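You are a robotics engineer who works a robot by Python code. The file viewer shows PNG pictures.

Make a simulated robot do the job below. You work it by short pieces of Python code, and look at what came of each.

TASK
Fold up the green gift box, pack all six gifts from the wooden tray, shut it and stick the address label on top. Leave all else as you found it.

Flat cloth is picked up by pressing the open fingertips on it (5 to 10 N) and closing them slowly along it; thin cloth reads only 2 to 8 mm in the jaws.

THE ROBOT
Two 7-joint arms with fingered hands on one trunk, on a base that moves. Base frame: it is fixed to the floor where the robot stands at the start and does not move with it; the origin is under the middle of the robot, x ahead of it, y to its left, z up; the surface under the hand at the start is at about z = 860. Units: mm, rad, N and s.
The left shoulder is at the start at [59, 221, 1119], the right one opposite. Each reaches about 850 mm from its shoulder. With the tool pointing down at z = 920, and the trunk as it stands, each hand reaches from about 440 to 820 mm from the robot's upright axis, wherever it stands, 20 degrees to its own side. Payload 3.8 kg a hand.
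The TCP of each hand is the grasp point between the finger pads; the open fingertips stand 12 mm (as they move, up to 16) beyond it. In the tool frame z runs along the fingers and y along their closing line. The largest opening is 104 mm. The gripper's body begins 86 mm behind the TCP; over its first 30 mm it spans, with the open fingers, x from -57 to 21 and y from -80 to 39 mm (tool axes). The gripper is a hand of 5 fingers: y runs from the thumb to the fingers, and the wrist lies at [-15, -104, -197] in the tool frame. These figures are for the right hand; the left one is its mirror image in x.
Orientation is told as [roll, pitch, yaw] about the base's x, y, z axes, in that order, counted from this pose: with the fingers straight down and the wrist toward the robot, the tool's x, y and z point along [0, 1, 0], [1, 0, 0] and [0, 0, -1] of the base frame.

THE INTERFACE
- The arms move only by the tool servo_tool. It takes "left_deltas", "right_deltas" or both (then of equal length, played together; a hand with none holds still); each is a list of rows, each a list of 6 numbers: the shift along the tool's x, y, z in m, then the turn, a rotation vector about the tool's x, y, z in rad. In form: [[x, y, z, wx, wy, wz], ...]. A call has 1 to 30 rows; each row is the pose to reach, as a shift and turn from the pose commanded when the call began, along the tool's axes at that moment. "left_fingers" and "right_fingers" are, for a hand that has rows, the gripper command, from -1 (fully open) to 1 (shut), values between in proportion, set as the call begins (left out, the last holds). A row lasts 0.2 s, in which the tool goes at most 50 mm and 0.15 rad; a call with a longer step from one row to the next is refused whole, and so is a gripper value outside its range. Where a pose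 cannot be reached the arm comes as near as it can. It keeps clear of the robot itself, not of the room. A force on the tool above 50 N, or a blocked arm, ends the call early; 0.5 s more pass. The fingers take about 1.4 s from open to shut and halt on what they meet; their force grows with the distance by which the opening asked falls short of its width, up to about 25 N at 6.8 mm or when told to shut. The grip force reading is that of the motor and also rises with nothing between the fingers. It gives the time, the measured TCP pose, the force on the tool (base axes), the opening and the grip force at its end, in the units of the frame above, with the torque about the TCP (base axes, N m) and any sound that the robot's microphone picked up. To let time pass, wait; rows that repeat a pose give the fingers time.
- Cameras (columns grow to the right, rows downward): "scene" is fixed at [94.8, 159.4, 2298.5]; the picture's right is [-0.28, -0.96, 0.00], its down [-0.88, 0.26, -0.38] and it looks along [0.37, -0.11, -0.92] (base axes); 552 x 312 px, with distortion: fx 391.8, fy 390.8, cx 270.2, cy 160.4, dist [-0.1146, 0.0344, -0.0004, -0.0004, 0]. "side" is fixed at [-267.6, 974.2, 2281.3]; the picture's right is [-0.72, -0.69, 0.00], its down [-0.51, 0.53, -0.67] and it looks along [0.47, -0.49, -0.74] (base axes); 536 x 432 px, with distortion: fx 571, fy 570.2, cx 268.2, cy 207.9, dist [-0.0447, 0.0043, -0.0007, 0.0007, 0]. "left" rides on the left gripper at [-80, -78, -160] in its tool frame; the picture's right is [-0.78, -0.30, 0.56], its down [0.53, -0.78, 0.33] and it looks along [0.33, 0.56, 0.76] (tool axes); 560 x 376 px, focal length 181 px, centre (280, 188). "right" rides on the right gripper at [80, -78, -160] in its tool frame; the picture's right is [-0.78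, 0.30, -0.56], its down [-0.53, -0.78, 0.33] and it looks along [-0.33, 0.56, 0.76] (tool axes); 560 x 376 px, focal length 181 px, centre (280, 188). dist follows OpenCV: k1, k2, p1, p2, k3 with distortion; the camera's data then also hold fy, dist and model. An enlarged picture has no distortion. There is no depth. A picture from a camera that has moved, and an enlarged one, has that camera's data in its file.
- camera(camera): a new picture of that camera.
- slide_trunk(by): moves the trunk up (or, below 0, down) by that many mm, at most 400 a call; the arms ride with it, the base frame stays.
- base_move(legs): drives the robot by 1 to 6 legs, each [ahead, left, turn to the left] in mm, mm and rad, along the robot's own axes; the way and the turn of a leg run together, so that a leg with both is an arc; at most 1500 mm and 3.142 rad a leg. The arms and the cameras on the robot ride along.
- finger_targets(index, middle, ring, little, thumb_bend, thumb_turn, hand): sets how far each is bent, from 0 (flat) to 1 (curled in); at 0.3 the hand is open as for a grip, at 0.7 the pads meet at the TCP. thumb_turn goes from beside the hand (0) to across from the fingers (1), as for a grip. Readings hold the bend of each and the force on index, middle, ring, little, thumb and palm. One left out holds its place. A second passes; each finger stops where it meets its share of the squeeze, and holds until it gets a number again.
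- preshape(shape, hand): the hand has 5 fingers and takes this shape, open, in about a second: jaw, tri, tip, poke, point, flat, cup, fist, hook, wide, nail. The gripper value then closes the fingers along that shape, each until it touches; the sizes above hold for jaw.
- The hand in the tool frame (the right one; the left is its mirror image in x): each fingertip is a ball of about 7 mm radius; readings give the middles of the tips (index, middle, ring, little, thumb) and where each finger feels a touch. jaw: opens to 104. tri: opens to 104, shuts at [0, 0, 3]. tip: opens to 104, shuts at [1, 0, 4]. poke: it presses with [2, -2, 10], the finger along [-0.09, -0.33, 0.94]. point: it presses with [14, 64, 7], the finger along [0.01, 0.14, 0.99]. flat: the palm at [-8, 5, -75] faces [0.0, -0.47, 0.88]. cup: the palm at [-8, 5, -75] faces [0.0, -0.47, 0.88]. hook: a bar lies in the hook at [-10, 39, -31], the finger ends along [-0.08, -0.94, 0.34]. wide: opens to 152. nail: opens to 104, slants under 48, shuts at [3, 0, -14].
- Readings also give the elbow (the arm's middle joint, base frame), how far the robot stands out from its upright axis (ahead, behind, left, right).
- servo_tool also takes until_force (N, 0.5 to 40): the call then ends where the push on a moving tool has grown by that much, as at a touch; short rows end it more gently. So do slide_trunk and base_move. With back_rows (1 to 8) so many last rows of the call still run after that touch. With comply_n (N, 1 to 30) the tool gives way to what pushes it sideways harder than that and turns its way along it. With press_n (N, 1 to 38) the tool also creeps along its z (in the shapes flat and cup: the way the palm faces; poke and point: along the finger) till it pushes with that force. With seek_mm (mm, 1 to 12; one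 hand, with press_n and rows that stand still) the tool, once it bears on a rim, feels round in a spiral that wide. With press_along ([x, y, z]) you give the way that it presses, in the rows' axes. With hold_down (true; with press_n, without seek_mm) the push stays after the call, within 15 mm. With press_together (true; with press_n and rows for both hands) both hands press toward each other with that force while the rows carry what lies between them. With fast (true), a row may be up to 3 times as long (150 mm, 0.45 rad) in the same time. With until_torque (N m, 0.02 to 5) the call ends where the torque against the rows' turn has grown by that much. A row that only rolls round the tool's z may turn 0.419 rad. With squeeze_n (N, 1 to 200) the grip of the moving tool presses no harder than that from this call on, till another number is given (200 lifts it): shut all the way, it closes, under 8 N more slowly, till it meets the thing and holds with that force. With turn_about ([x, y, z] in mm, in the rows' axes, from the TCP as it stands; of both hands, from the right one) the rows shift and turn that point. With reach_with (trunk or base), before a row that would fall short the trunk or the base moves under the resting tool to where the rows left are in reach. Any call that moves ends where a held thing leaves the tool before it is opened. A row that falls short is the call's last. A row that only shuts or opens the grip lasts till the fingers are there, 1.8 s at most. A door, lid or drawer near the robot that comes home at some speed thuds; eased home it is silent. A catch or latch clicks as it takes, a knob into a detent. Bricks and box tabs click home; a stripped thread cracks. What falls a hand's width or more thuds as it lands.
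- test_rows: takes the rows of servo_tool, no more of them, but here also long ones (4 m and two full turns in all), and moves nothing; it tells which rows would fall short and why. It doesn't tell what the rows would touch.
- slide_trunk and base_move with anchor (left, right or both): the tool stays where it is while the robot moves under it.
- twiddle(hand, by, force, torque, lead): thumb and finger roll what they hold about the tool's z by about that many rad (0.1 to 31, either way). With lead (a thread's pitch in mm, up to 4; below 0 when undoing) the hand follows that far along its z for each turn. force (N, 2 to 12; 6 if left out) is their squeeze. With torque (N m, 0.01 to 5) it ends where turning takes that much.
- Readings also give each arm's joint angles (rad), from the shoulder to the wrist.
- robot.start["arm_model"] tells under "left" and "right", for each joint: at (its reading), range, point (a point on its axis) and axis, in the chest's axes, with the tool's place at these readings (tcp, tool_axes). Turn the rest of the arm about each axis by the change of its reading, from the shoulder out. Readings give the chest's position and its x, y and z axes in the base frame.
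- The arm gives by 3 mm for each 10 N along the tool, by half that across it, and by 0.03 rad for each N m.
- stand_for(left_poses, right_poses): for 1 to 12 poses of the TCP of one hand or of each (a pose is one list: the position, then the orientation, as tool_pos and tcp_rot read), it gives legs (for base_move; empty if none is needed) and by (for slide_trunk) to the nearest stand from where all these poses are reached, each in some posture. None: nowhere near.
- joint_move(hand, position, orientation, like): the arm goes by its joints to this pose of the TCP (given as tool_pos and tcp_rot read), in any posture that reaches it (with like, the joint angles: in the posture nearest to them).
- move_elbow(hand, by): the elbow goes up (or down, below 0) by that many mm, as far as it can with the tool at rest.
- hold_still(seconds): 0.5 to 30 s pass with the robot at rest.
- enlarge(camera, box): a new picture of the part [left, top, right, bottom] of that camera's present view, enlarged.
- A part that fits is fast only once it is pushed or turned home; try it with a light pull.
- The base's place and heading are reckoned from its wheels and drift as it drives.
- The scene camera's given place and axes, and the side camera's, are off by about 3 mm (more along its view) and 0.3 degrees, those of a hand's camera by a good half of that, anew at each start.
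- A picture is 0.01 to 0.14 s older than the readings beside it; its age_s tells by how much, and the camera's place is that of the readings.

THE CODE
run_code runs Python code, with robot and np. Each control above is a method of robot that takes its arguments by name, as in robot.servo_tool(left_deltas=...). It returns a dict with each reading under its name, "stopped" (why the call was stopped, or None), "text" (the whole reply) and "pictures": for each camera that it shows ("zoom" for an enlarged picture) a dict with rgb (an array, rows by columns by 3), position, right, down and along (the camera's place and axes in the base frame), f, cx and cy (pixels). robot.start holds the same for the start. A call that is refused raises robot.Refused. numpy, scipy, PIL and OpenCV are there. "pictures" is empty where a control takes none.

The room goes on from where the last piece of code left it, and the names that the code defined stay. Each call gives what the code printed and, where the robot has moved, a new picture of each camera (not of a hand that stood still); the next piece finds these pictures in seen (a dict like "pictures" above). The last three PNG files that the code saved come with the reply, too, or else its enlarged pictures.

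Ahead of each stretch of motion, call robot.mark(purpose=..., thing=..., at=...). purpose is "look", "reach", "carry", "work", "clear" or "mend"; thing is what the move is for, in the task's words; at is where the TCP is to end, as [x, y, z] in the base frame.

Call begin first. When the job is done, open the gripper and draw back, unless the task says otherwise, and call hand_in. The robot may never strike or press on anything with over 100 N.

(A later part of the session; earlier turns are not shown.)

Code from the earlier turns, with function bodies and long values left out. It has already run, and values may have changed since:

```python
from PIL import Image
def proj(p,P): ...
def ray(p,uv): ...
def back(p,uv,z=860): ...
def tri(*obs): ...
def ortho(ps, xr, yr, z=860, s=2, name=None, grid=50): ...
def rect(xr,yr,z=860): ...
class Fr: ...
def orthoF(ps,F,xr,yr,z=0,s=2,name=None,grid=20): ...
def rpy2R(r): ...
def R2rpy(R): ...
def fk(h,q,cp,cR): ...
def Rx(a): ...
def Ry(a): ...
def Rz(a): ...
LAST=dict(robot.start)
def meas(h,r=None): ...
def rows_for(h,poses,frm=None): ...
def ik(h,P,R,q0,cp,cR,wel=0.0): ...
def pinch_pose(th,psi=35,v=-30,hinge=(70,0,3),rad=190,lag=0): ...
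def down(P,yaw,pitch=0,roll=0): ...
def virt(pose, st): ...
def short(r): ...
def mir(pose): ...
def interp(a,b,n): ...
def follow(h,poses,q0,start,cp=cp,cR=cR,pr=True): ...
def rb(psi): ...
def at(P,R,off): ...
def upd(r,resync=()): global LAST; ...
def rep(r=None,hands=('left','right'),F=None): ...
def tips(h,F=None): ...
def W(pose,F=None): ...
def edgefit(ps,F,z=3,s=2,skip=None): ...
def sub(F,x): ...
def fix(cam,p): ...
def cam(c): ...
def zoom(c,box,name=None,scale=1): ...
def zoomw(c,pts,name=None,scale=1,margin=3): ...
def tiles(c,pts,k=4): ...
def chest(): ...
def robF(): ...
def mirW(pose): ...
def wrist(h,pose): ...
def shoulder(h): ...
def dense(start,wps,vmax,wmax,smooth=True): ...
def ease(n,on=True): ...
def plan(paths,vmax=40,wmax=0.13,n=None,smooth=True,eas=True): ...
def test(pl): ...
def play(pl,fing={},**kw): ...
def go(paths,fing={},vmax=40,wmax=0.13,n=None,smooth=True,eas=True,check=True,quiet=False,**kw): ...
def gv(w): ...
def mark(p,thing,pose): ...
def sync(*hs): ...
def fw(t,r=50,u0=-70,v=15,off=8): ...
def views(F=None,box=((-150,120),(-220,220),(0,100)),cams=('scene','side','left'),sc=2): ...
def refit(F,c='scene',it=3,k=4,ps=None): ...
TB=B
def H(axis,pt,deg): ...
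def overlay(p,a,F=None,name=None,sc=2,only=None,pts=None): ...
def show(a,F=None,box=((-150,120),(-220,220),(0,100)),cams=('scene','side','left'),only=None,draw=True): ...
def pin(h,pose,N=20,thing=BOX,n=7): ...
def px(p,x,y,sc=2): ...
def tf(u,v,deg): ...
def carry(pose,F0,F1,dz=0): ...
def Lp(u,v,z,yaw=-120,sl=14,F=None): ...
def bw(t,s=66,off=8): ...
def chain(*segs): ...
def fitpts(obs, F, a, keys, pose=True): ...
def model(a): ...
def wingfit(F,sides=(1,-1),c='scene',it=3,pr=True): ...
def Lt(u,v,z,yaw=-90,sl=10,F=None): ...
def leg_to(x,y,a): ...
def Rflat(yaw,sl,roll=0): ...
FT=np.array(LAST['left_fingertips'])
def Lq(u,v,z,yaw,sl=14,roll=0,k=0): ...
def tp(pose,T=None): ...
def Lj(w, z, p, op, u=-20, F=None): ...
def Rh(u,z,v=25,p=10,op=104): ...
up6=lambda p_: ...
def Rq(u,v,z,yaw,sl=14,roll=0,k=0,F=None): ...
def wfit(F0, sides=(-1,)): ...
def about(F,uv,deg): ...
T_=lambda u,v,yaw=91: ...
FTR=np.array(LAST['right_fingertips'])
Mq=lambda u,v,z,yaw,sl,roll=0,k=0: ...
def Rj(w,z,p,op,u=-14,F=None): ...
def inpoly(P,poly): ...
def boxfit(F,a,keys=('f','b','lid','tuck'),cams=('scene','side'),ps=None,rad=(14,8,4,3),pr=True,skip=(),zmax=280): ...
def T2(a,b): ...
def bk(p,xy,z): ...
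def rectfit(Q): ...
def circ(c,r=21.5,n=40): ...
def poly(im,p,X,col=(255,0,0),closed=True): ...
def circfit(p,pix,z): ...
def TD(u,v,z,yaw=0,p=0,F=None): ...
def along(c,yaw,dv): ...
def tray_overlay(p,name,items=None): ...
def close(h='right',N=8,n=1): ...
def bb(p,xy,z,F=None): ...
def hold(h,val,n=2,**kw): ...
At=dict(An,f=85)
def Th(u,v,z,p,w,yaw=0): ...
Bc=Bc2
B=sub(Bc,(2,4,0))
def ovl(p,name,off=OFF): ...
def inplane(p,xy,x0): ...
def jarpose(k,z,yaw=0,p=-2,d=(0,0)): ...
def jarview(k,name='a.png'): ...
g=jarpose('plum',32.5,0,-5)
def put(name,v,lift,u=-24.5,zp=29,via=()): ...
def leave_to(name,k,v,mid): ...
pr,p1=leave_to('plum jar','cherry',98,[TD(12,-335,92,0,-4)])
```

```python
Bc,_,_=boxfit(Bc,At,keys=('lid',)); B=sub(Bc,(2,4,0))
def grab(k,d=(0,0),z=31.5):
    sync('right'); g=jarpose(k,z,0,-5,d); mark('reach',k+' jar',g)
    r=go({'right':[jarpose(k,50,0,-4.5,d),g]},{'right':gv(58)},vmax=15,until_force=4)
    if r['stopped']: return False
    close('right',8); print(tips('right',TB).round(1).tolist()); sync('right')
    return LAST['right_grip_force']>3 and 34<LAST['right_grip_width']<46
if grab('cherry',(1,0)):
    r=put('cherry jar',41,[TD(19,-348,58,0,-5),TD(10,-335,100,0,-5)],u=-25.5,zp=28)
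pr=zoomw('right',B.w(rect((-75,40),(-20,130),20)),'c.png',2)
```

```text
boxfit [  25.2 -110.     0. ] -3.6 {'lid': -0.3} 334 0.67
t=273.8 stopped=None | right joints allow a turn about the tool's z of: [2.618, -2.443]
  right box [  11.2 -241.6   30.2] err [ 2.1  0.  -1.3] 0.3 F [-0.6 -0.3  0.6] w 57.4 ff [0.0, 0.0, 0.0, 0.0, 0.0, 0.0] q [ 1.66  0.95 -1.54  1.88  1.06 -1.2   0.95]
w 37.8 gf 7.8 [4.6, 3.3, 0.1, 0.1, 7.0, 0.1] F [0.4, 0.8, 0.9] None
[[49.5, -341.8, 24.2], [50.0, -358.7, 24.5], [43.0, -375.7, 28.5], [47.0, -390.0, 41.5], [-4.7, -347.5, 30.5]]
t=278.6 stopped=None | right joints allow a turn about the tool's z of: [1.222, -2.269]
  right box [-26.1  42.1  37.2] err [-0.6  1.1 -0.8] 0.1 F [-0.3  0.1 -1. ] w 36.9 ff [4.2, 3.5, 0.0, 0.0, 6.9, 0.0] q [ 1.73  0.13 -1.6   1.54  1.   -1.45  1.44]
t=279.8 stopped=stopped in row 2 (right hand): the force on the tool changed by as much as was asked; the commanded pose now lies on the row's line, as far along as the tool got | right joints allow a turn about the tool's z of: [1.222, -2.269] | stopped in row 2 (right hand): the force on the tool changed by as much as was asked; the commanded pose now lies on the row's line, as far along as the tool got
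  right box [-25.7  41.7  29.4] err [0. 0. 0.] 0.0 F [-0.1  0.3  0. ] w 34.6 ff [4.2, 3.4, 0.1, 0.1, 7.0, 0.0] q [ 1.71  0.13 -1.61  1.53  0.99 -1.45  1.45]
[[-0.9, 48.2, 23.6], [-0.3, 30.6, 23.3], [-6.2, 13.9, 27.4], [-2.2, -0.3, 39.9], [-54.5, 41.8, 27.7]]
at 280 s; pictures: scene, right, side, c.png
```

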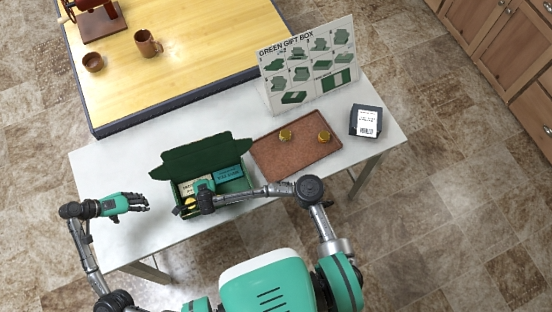

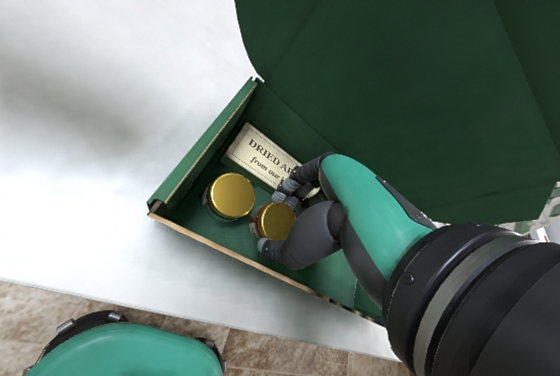

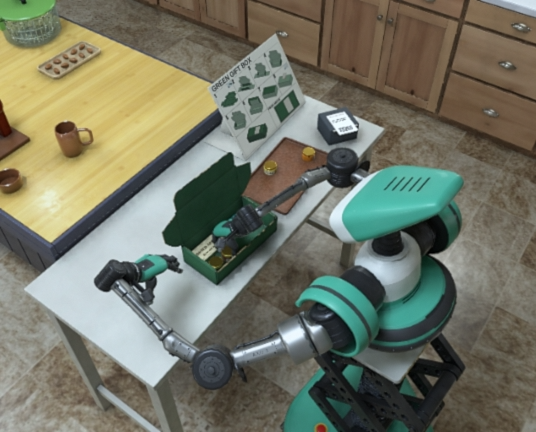

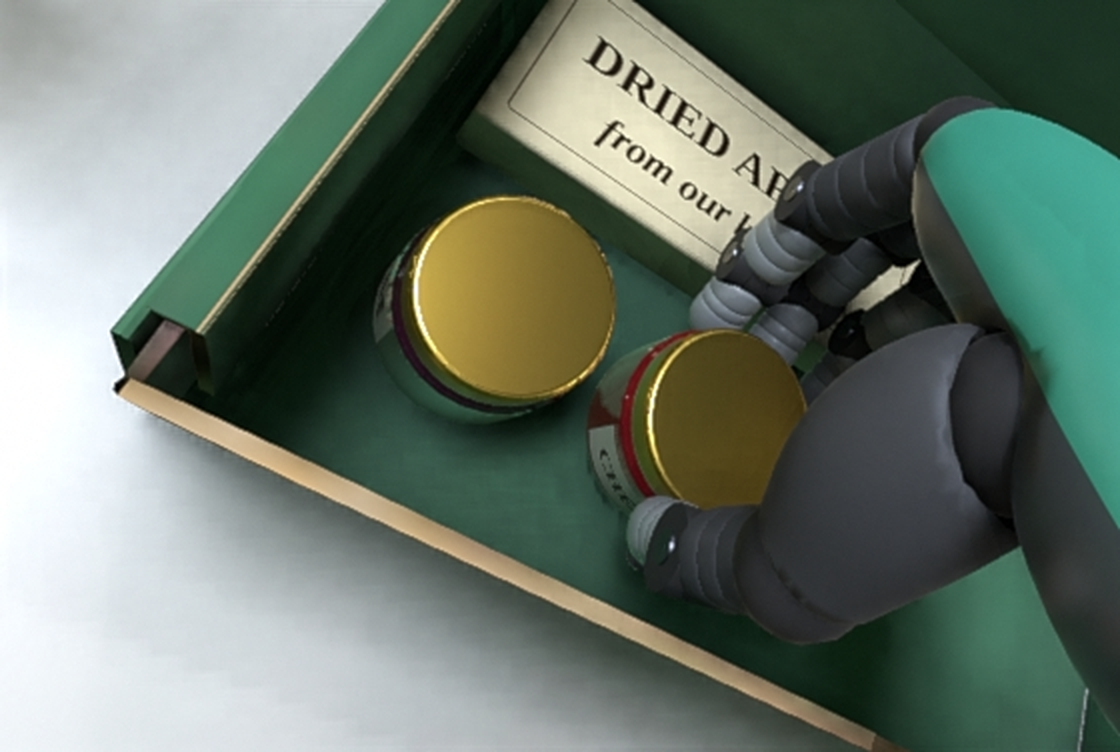

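```python
def leave_to(name,k,v,mid,p=-4,u=-24):
    mark('clear',name,TD(-22,v,70,0,-5,B))
    r=hold('right',gv(46),2); print('rel',LAST['right_grip_width'],LAST['right_finger forces'],LAST['right_ft_force']); sync('right')
    pre=jarpose(k,64,0,p)
    path=[TD(u,v,52,0,-5,B),TD(-21,v-6,88,0,-5,B),TD(-18,min(v-50,-60),106,0,-5,B),TD(-16,-170,106,0,-5,B)]+mid+[pre]
    mark('reach',k+' jar',jarpose(k,31))
    r=go({'right':path},vmax=40)
    pr=jarview(k); p1=zoomw('scene',Bc.w(rect((-100,100),(-160,160),40)),'b.png',2)
    return pr,p1
pr,p1=leave_to('cherry jar','pear',42,[TD(14,-335,102,0,-3),TD(100,-435,80,0,0)],p=0,u=-25.5)
```

```text
rel 46.5 [0.0, 4.1, 0.0, 0.0, 1.0, 0.1] [-1.7, -1.8, 2.1]
t=284.4 stopped=None | right joints allow a turn about the tool's z of: [1.745, -1.222]
  right box [ 121.3 -336.4   61.1] err [-0.2 -1.  -2.9] 0.5 F [-0.5 -0.1  0. ] w 46.5 ff [0.1, 0.1, 0.1, 0.1, 0.0, 0.1] q [ 1.66  0.88 -1.46  1.39  1.22 -1.04  0.52]
at 284 s; pictures: scene, right, side, a.png, b.png
```

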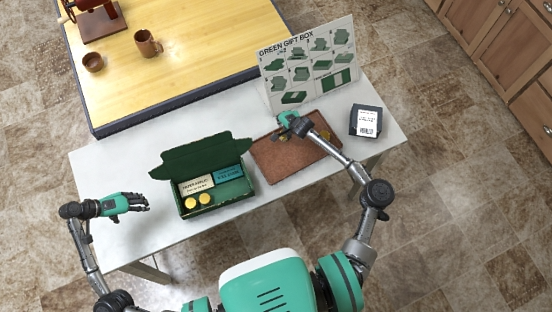

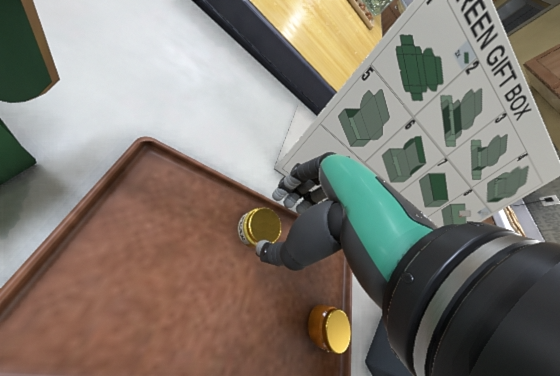

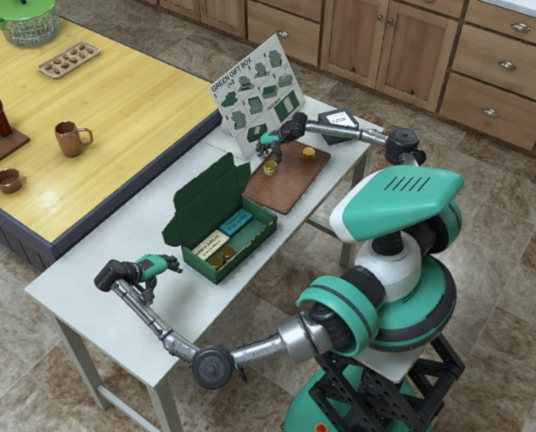

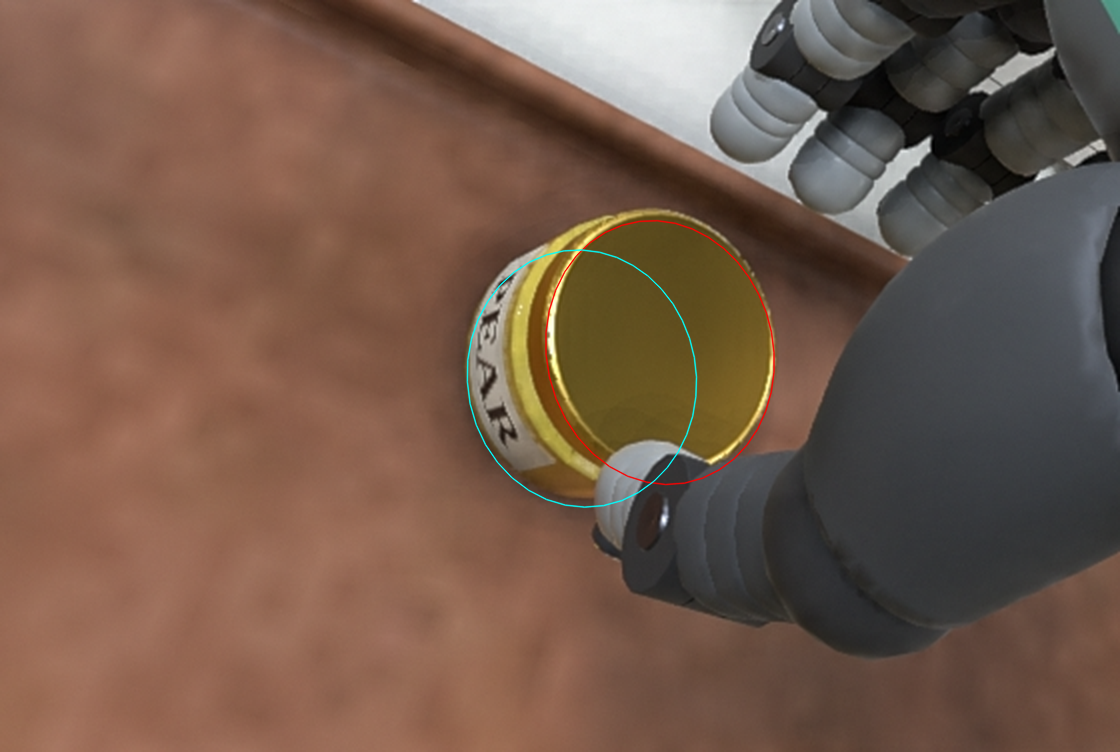

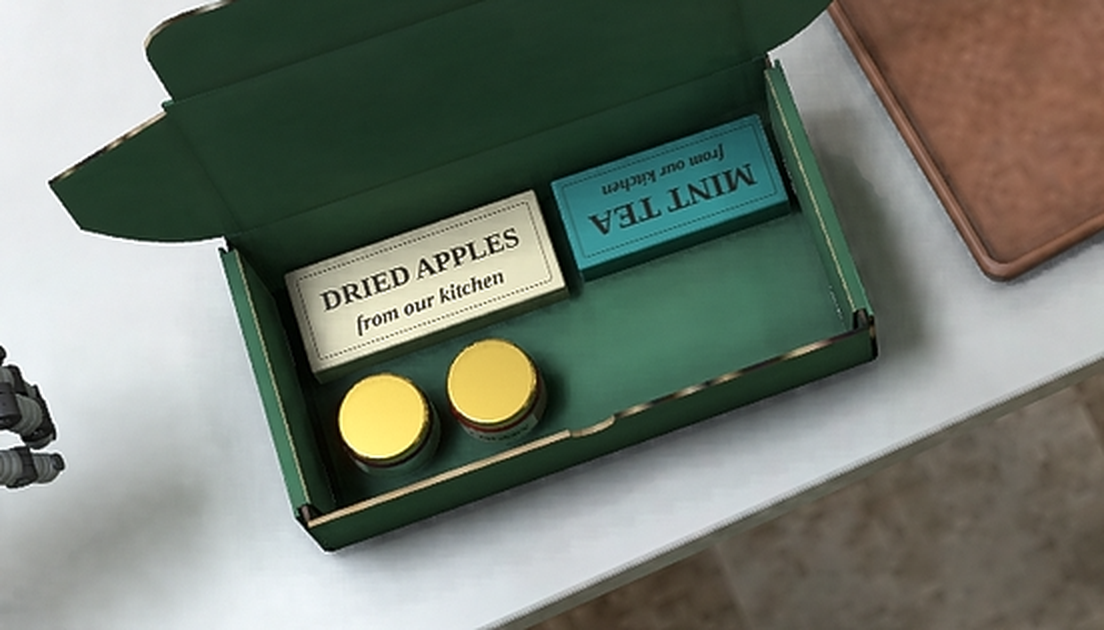

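```python
Bc,_,_=boxfit(Bc,At,keys=('lid',)); B=sub(Bc,(2,4,0))
def grab(k,d=(0,0),z=31.5,p=-5,w=58):
    sync('right'); g=jarpose(k,z,0,p,d); mark('reach',k+' jar',g)
    r=go({'right':[jarpose(k,50,0,p,d),g]},{'right':gv(w)},vmax=14,until_force=2.5)
    if r['stopped'] or max(LAST['right_finger forces'])>0.8: return False
    close('right',8); print(tips('right',TB).round(1).tolist()); sync('right')
    return LAST['right_grip_force']>3 and 33<LAST['right_grip_width']<46
def put(name,v,lift,u=-24.5,zp=29,p=-5):
    path=list(lift)+[TD(-16,-185,120,0,p,B),TD(-18,min(v-45,-105),118,0,p,B),TD(-20,v-4,98,0,p,B),TD(-21,v,62,0,p,B),TD(u,v,zp+10,0,p,B)]
    end=TD(u,v,zp-1.5,0,p,B); mark('carry',name,end)
    r=go({'right':path},vmax=36)
    if r['stopped'] or LAST['right_grip_force']<2: return r
    r=go({'right':[end]},vmax=6,until_force=2.5); print(tips('right').round(1).tolist())
    return r
if grab('pear',(0.5,0),33.5,0,56):
    r=put('pear jar',-17,[TD(124,-447,58,0,0),TD(85,-415,95,0,-1),TD(12,-335,116,0,-2)],u=-23,zp=29,p=-3)
pr=zoomw('right',B.w(rect((-75,40),(-70,100),20)),'c.png',2)
```

```text
boxfit [  26.4 -110.     0. ] -3.61 {'lid': -0.3} 329 0.7
t=285.9 stopped=None | right joints allow a turn about the tool's z of: [1.745, -1.222]
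  right box [ 121.8 -335.    34.2] err [0.9 0.4 0.7] 0.3 F [0.8 0.2 0.1] w 54.3 ff [0.1, 0.0, 0.0, 0.0, 0.0, 0.0] q [ 1.61  0.88 -1.47  1.4   1.17 -0.98  0.54]
w 36.7 gf 5.0 [2.1, 1.7, 0.1, 0.1, 4.3, 0.0] F [-0.3, -0.3, 1.7] None
[[153.8, -442.5, 31.5], [156.0, -458.5, 30.7], [148.2, -476.0, 34.4], [152.2, -489.9, 47.5], [100.3, -448.0, 32.0]]
t=290.9 stopped=None | right joints allow a turn about the tool's z of: [1.745, -2.618]
  right box [-20.  -16.1  36. ] err [ 3.   0.9 -3. ] 0.3 F [ 0.6 -0.3 -0.4] w 35.4 ff [3.9, 3.1, 0.0, 0.0, 6.7, 0.0] q [ 1.7   0.32 -1.6   1.7   0.95 -1.44  1.44]
t=291.9 stopped=stopped in row 2 (right hand): the force on the tool changed by as much as was asked; the commanded pose now lies on the row's line, as far along as the tool got | right joints allow a turn about the tool's z of: [1.745, -2.618] | stopped in row 2 (right hand): the force on the tool changed by as much as was asked; the commanded pose now lies on the row's line, as far along as the tool got
  right box [-19.2 -15.7  34.2] err [0. 0. 0.] 0.0 F [ 0.8 -0.1 -0.3] w 35.6 ff [4.1, 3.0, 0.1, 0.0, 6.7, 0.0] q [ 1.7   0.31 -1.6   1.7   0.94 -1.44  1.43]
[[4.4, -10.5, 29.0], [6.9, -27.5, 28.9], [-0.3, -44.2, 33.6], [2.4, -58.2, 44.6], [-46.3, -15.5, 32.8]]
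at 292 s; pictures: scene, right, side, c.png
```

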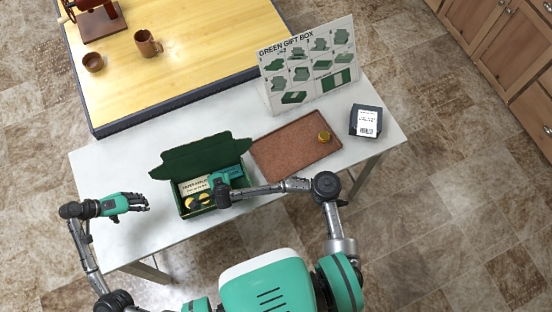

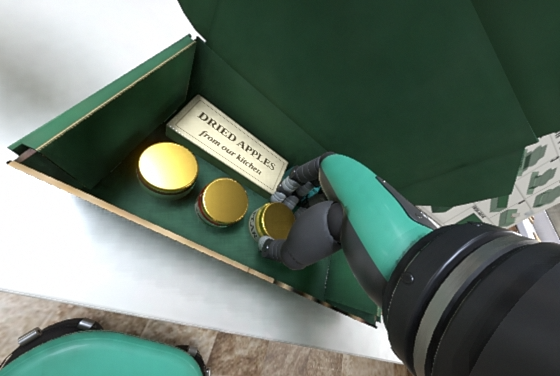

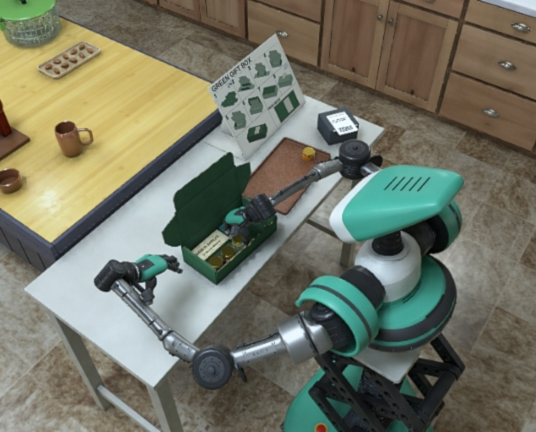

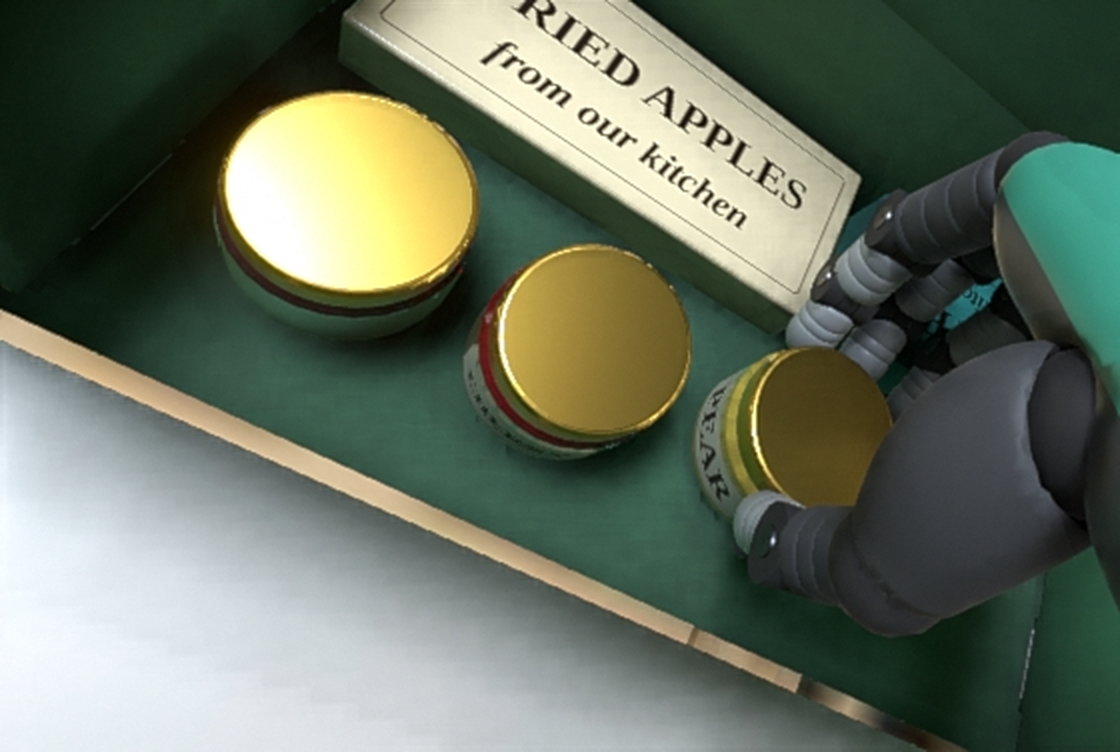

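```python
mark('clear','pear jar',TD(-22,-17,70,0,-3,B))
r=go({'right':[TD(-20,-16,32.5,0,-3,B)]},{'right':gv(45)},n=2,eas=False,vmax=6); sync('right')
pre=jarpose('orange',64,0,-3)
path=[TD(-20,-16,52,0,-3,B),TD(-19,-22,88,0,-3,B),TD(-18,-75,106,0,-3,B),TD(-16,-170,106,0,-3,B),TD(14,-335,102,0,-3),TD(50,-555,82,0,-3),pre]
mark('reach','orange-coloured jar',jarpose('orange',31))
r=go({'right':path},vmax=42)
pr=jarview('orange'); p1=zoomw('scene',Bc.w(rect((-100,100),(-160,160),40)),'b.png',2)
```

```text
t=292.8 stopped=None | right joints allow a turn about the tool's z of: [1.745, -2.618]
  right box [-22.4 -16.5  31.9] err [-2.4 -0.5 -0.6] 0.2 F [-1.2  0.1  1.1] w 40.8 ff [1.4, 1.0, 0.1, 0.0, 0.1, 0.0] q [ 1.7   0.32 -1.6   1.71  0.94 -1.44  1.44]
t=296.0 stopped=None | right joints allow a turn about the tool's z of: [2.269, -1.047]
  right box [  60.6 -482.6   67.2] err [ 1.4 -2.2  3.2] 0.2 F [-0.6 -0.1 -0.8] w 44.5 ff [0.1, 0.0, 0.1, 0.1, 0.0, 0.1] q [ 1.64  1.2  -1.41  1.43  1.42 -1.04  0.18]
at 296 s; pictures: scene, right, side, a.png, b.png
```

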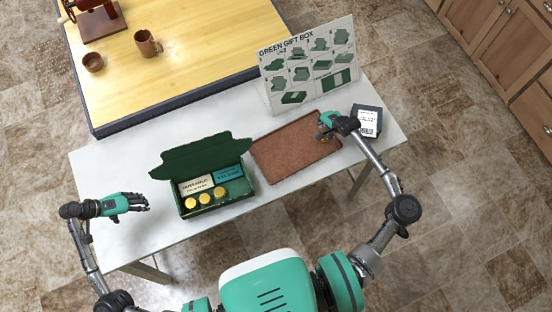

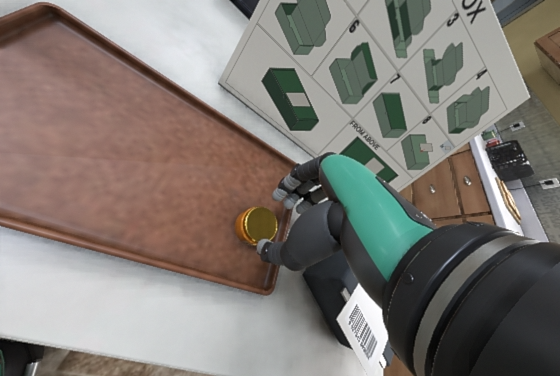

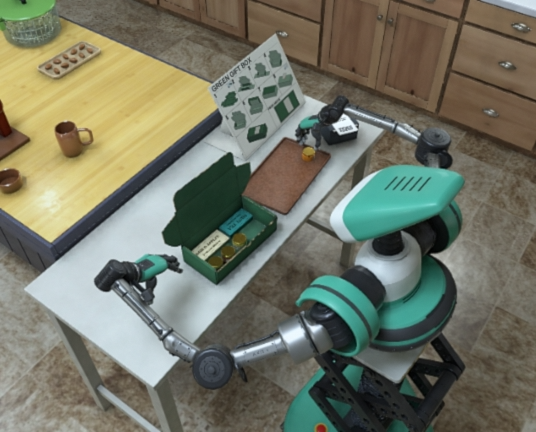

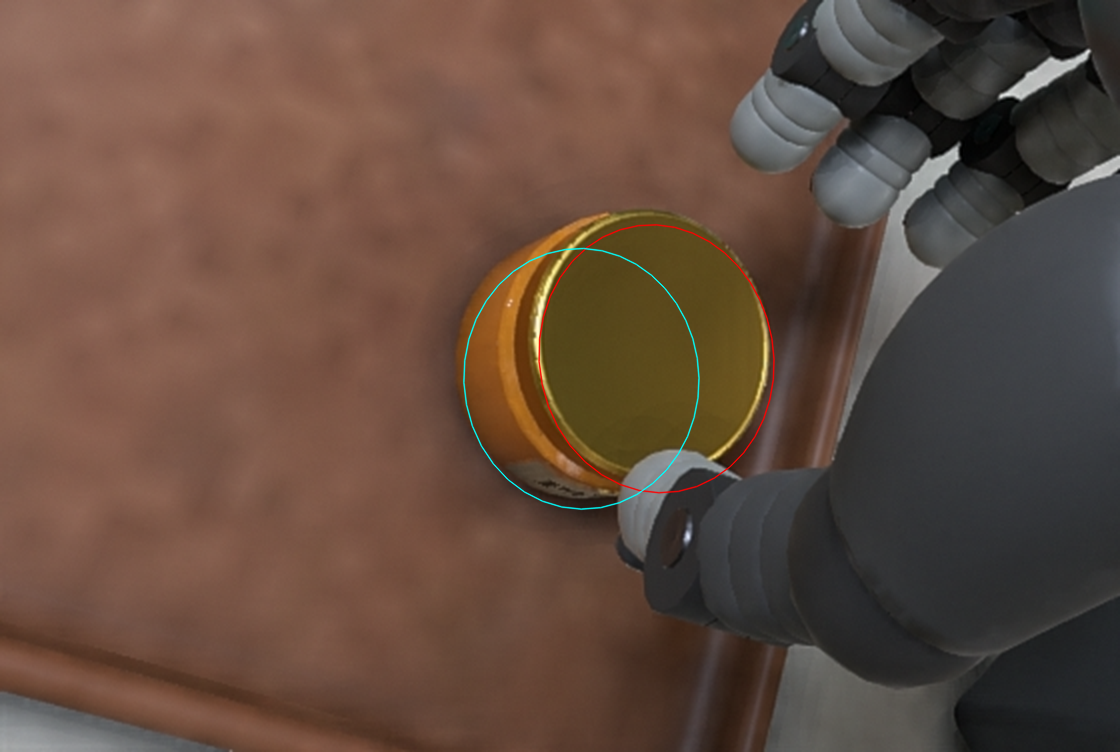

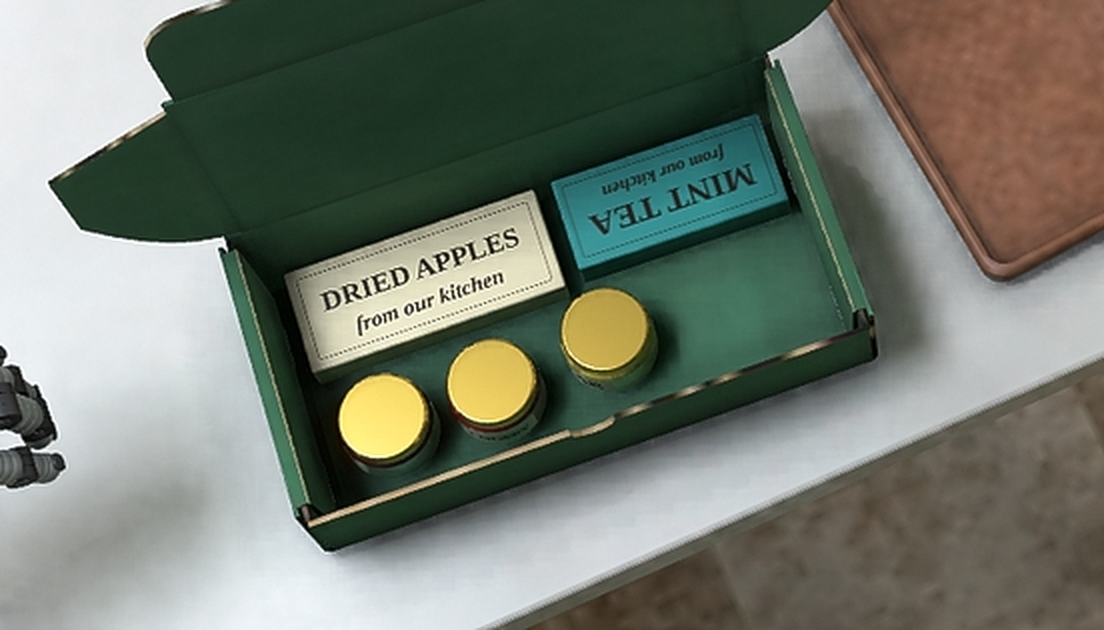

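```python
labR0=zoom('right',[290,236,430,376]); Image.fromarray(labR0['rgb']).resize((labR0['rgb'].shape[1]*2,labR0['rgb'].shape[0]*2),Image.LANCZOS).save('a.png')
cardR=zoom('right',[220,0,530,210],'b.png',2)
if grab('orange',(2,1),32.5,-3,58):
    r=put('orange-coloured jar',-70,[TD(57,-585,58,0,-3),TD(45,-530,92,0,-3),TD(10,-335,114,0,-3)],u=-23,zp=29,p=-3)
pr=zoomw('right',B.w(rect((-75,40),(-130,60),20)),'c.png',2)
```

```text
t=297.8 stopped=None | right joints allow a turn about the tool's z of: [2.269, -1.047]
  right box [  60.4 -479.3   31.6] err [-0.8 -0.1 -0.9] 0.2 F [ 1.5 -0.1  0. ] w 57.9 ff [0.1, 0.1, 0.0, 0.0, 0.2, 0.0] q [ 1.57  1.19 -1.42  1.44  1.39 -0.96  0.21]
w 37.9 gf 7.9 [4.3, 2.8, 0.0, 0.0, 6.8, 0.0] F [0.0, 0.2, 0.0] None
[[82.7, -582.6, 26.7], [85.1, -599.5, 26.9], [79.3, -616.3, 30.2], [82.2, -631.6, 42.0], [31.6, -588.4, 31.1]]
t=303.0 stopped=None | right joints allow a turn about the tool's z of: [2.269, -2.793]
  right box [-25.2 -67.8  39.6] err [-2.2  2.2  0.6] 0.6 F [-0.5 -0.2 -0.9] w 37.0 ff [4.1, 2.6, 0.0, 0.0, 6.7, 0.1] q [ 1.7   0.49 -1.58  1.84  0.95 -1.43  1.38]
t=304.4 stopped=stopped in row 2 (right hand): the force on the tool changed by as much as was asked; the commanded pose now lies on the row's line, as far along as the tool got | right joints allow a turn about the tool's z of: [2.269, -2.967] | stopped in row 2 (right hand): the force on the tool changed by as much as was asked; the commanded pose now lies on the row's line, as far along as the tool got
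  right box [-26.6 -67.2  30.3] err [0. 0. 0.] 0.0 F [ 0.2  0.1 -1.2] w 37.0 ff [4.0, 2.6, 0.0, 0.0, 6.8, 0.0] q [ 1.7   0.49 -1.6   1.84  0.94 -1.41  1.4 ]
[[-2.8, -61.3, 24.9], [-0.9, -77.9, 25.5], [-6.2, -94.5, 28.2], [-3.4, -109.4, 41.6], [-53.8, -67.7, 29.7]]
at 304 s; pictures: scene, right, side, a.png, b.png, c.png
```

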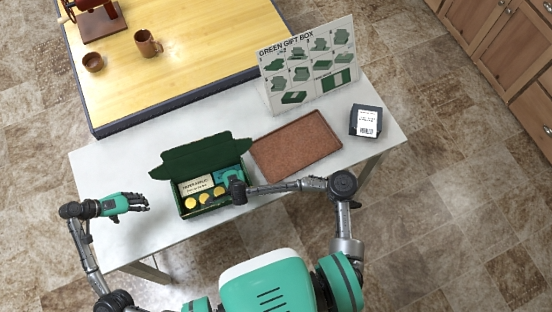

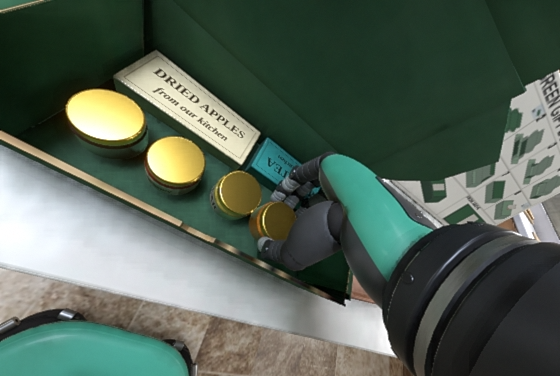

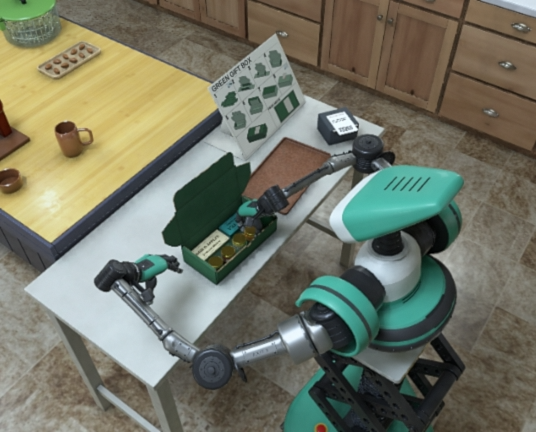

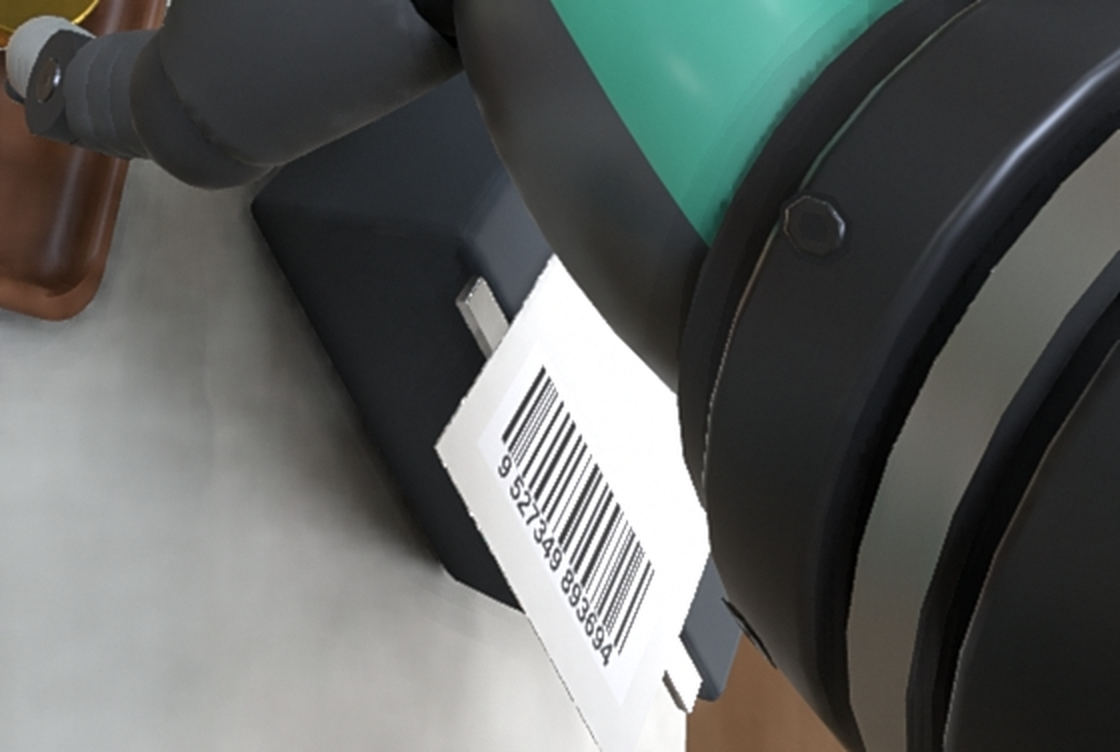

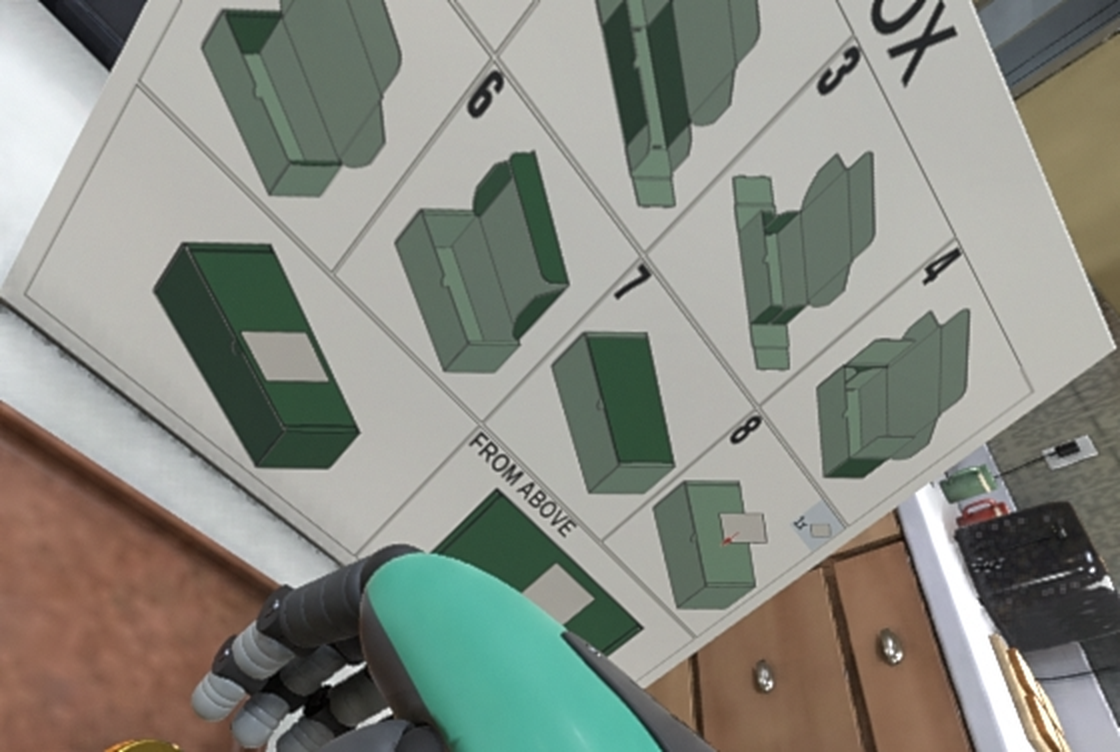

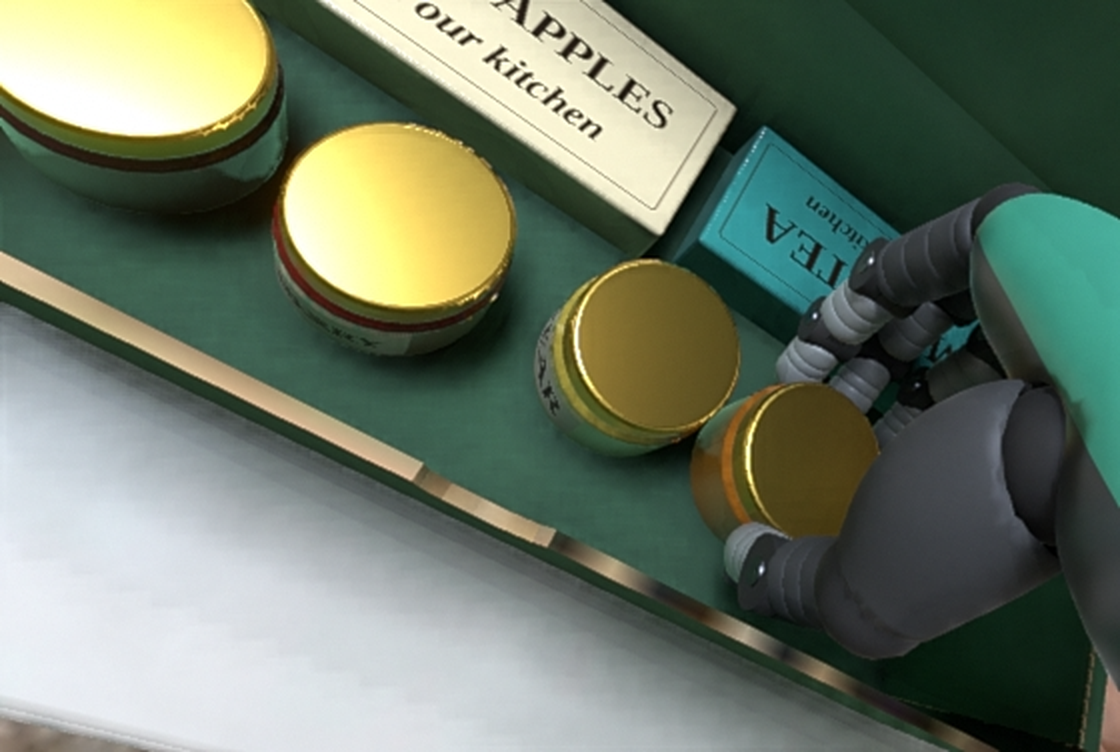

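```python
im=Image.fromarray(p1['rgb']).crop((360,20,460,180)).resize((600,960),Image.LANCZOS); 
im=np.clip((np.array(im)/255.)**0.6*255,0,255).astype(np.uint8); Image.fromarray(im).save('a.png')
pz=zoomw('side',Bc.w([[u,v,z] for u in (40,100) for v in (110,200) for z in (50,130)])); Image.fromarray((255*(pz['rgb']/255.)**0.6).astype(np.uint8)).resize((1072,864),Image.LANCZOS).save('b.png')
pl_=zoomw('left',B.w([[u,v,z] for u in (40,100) for v in (110,200) for z in (50,130)])); Image.fromarray((255*(pl_['rgb']/255.)**0.6).astype(np.uint8)).resize((1120,752),Image.LANCZOS).save('c.png')
print(FTR,FT); print(B.l(shoulder('right')).round(0),B.l(shoulder('left')).round(0))
for h in ('left','right'): print(h,robot.start['arm_model'][h]['range'] if 'range' in robot.start['arm_model'][h] else robot.start['arm_model'][h])
```

```text
[[ 12.2  95.3 -25. ]
 [-11.  105.8 -18.7]
 [-33.4  97.3 -24.9]
 [-54.8  77.6 -39.1]
 [ 52.1  33.2 -42.5]] [[-12.6  96.9 -26. ]
 [ 11.4 107.1 -20.1]
 [ 33.4  97.6 -24.6]
 [ 55.2  74.9 -35.1]
 [-48.3  27.5 -42.1]]
[-491. -283.  259.] [-488.  159.  259.]
left [[-1.15192, 2.96706], [-0.40143, 2.56563], [-2.56563, 2.56563], [0.03491, 2.51327], [-2.86234, 2.86234], [-2.00713, 2.00713], [-3.00197, 3.00197]]
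right [[-1.15192, 2.96706], [-0.40143, 2.56563], [-2.56563, 2.56563], [0.03491, 2.51327], [-2.86234, 2.86234], [-2.00713, 2.00713], [-3.00197, 3.00197]]
at 304 s; pictures: a.png, b.png, c.png
```

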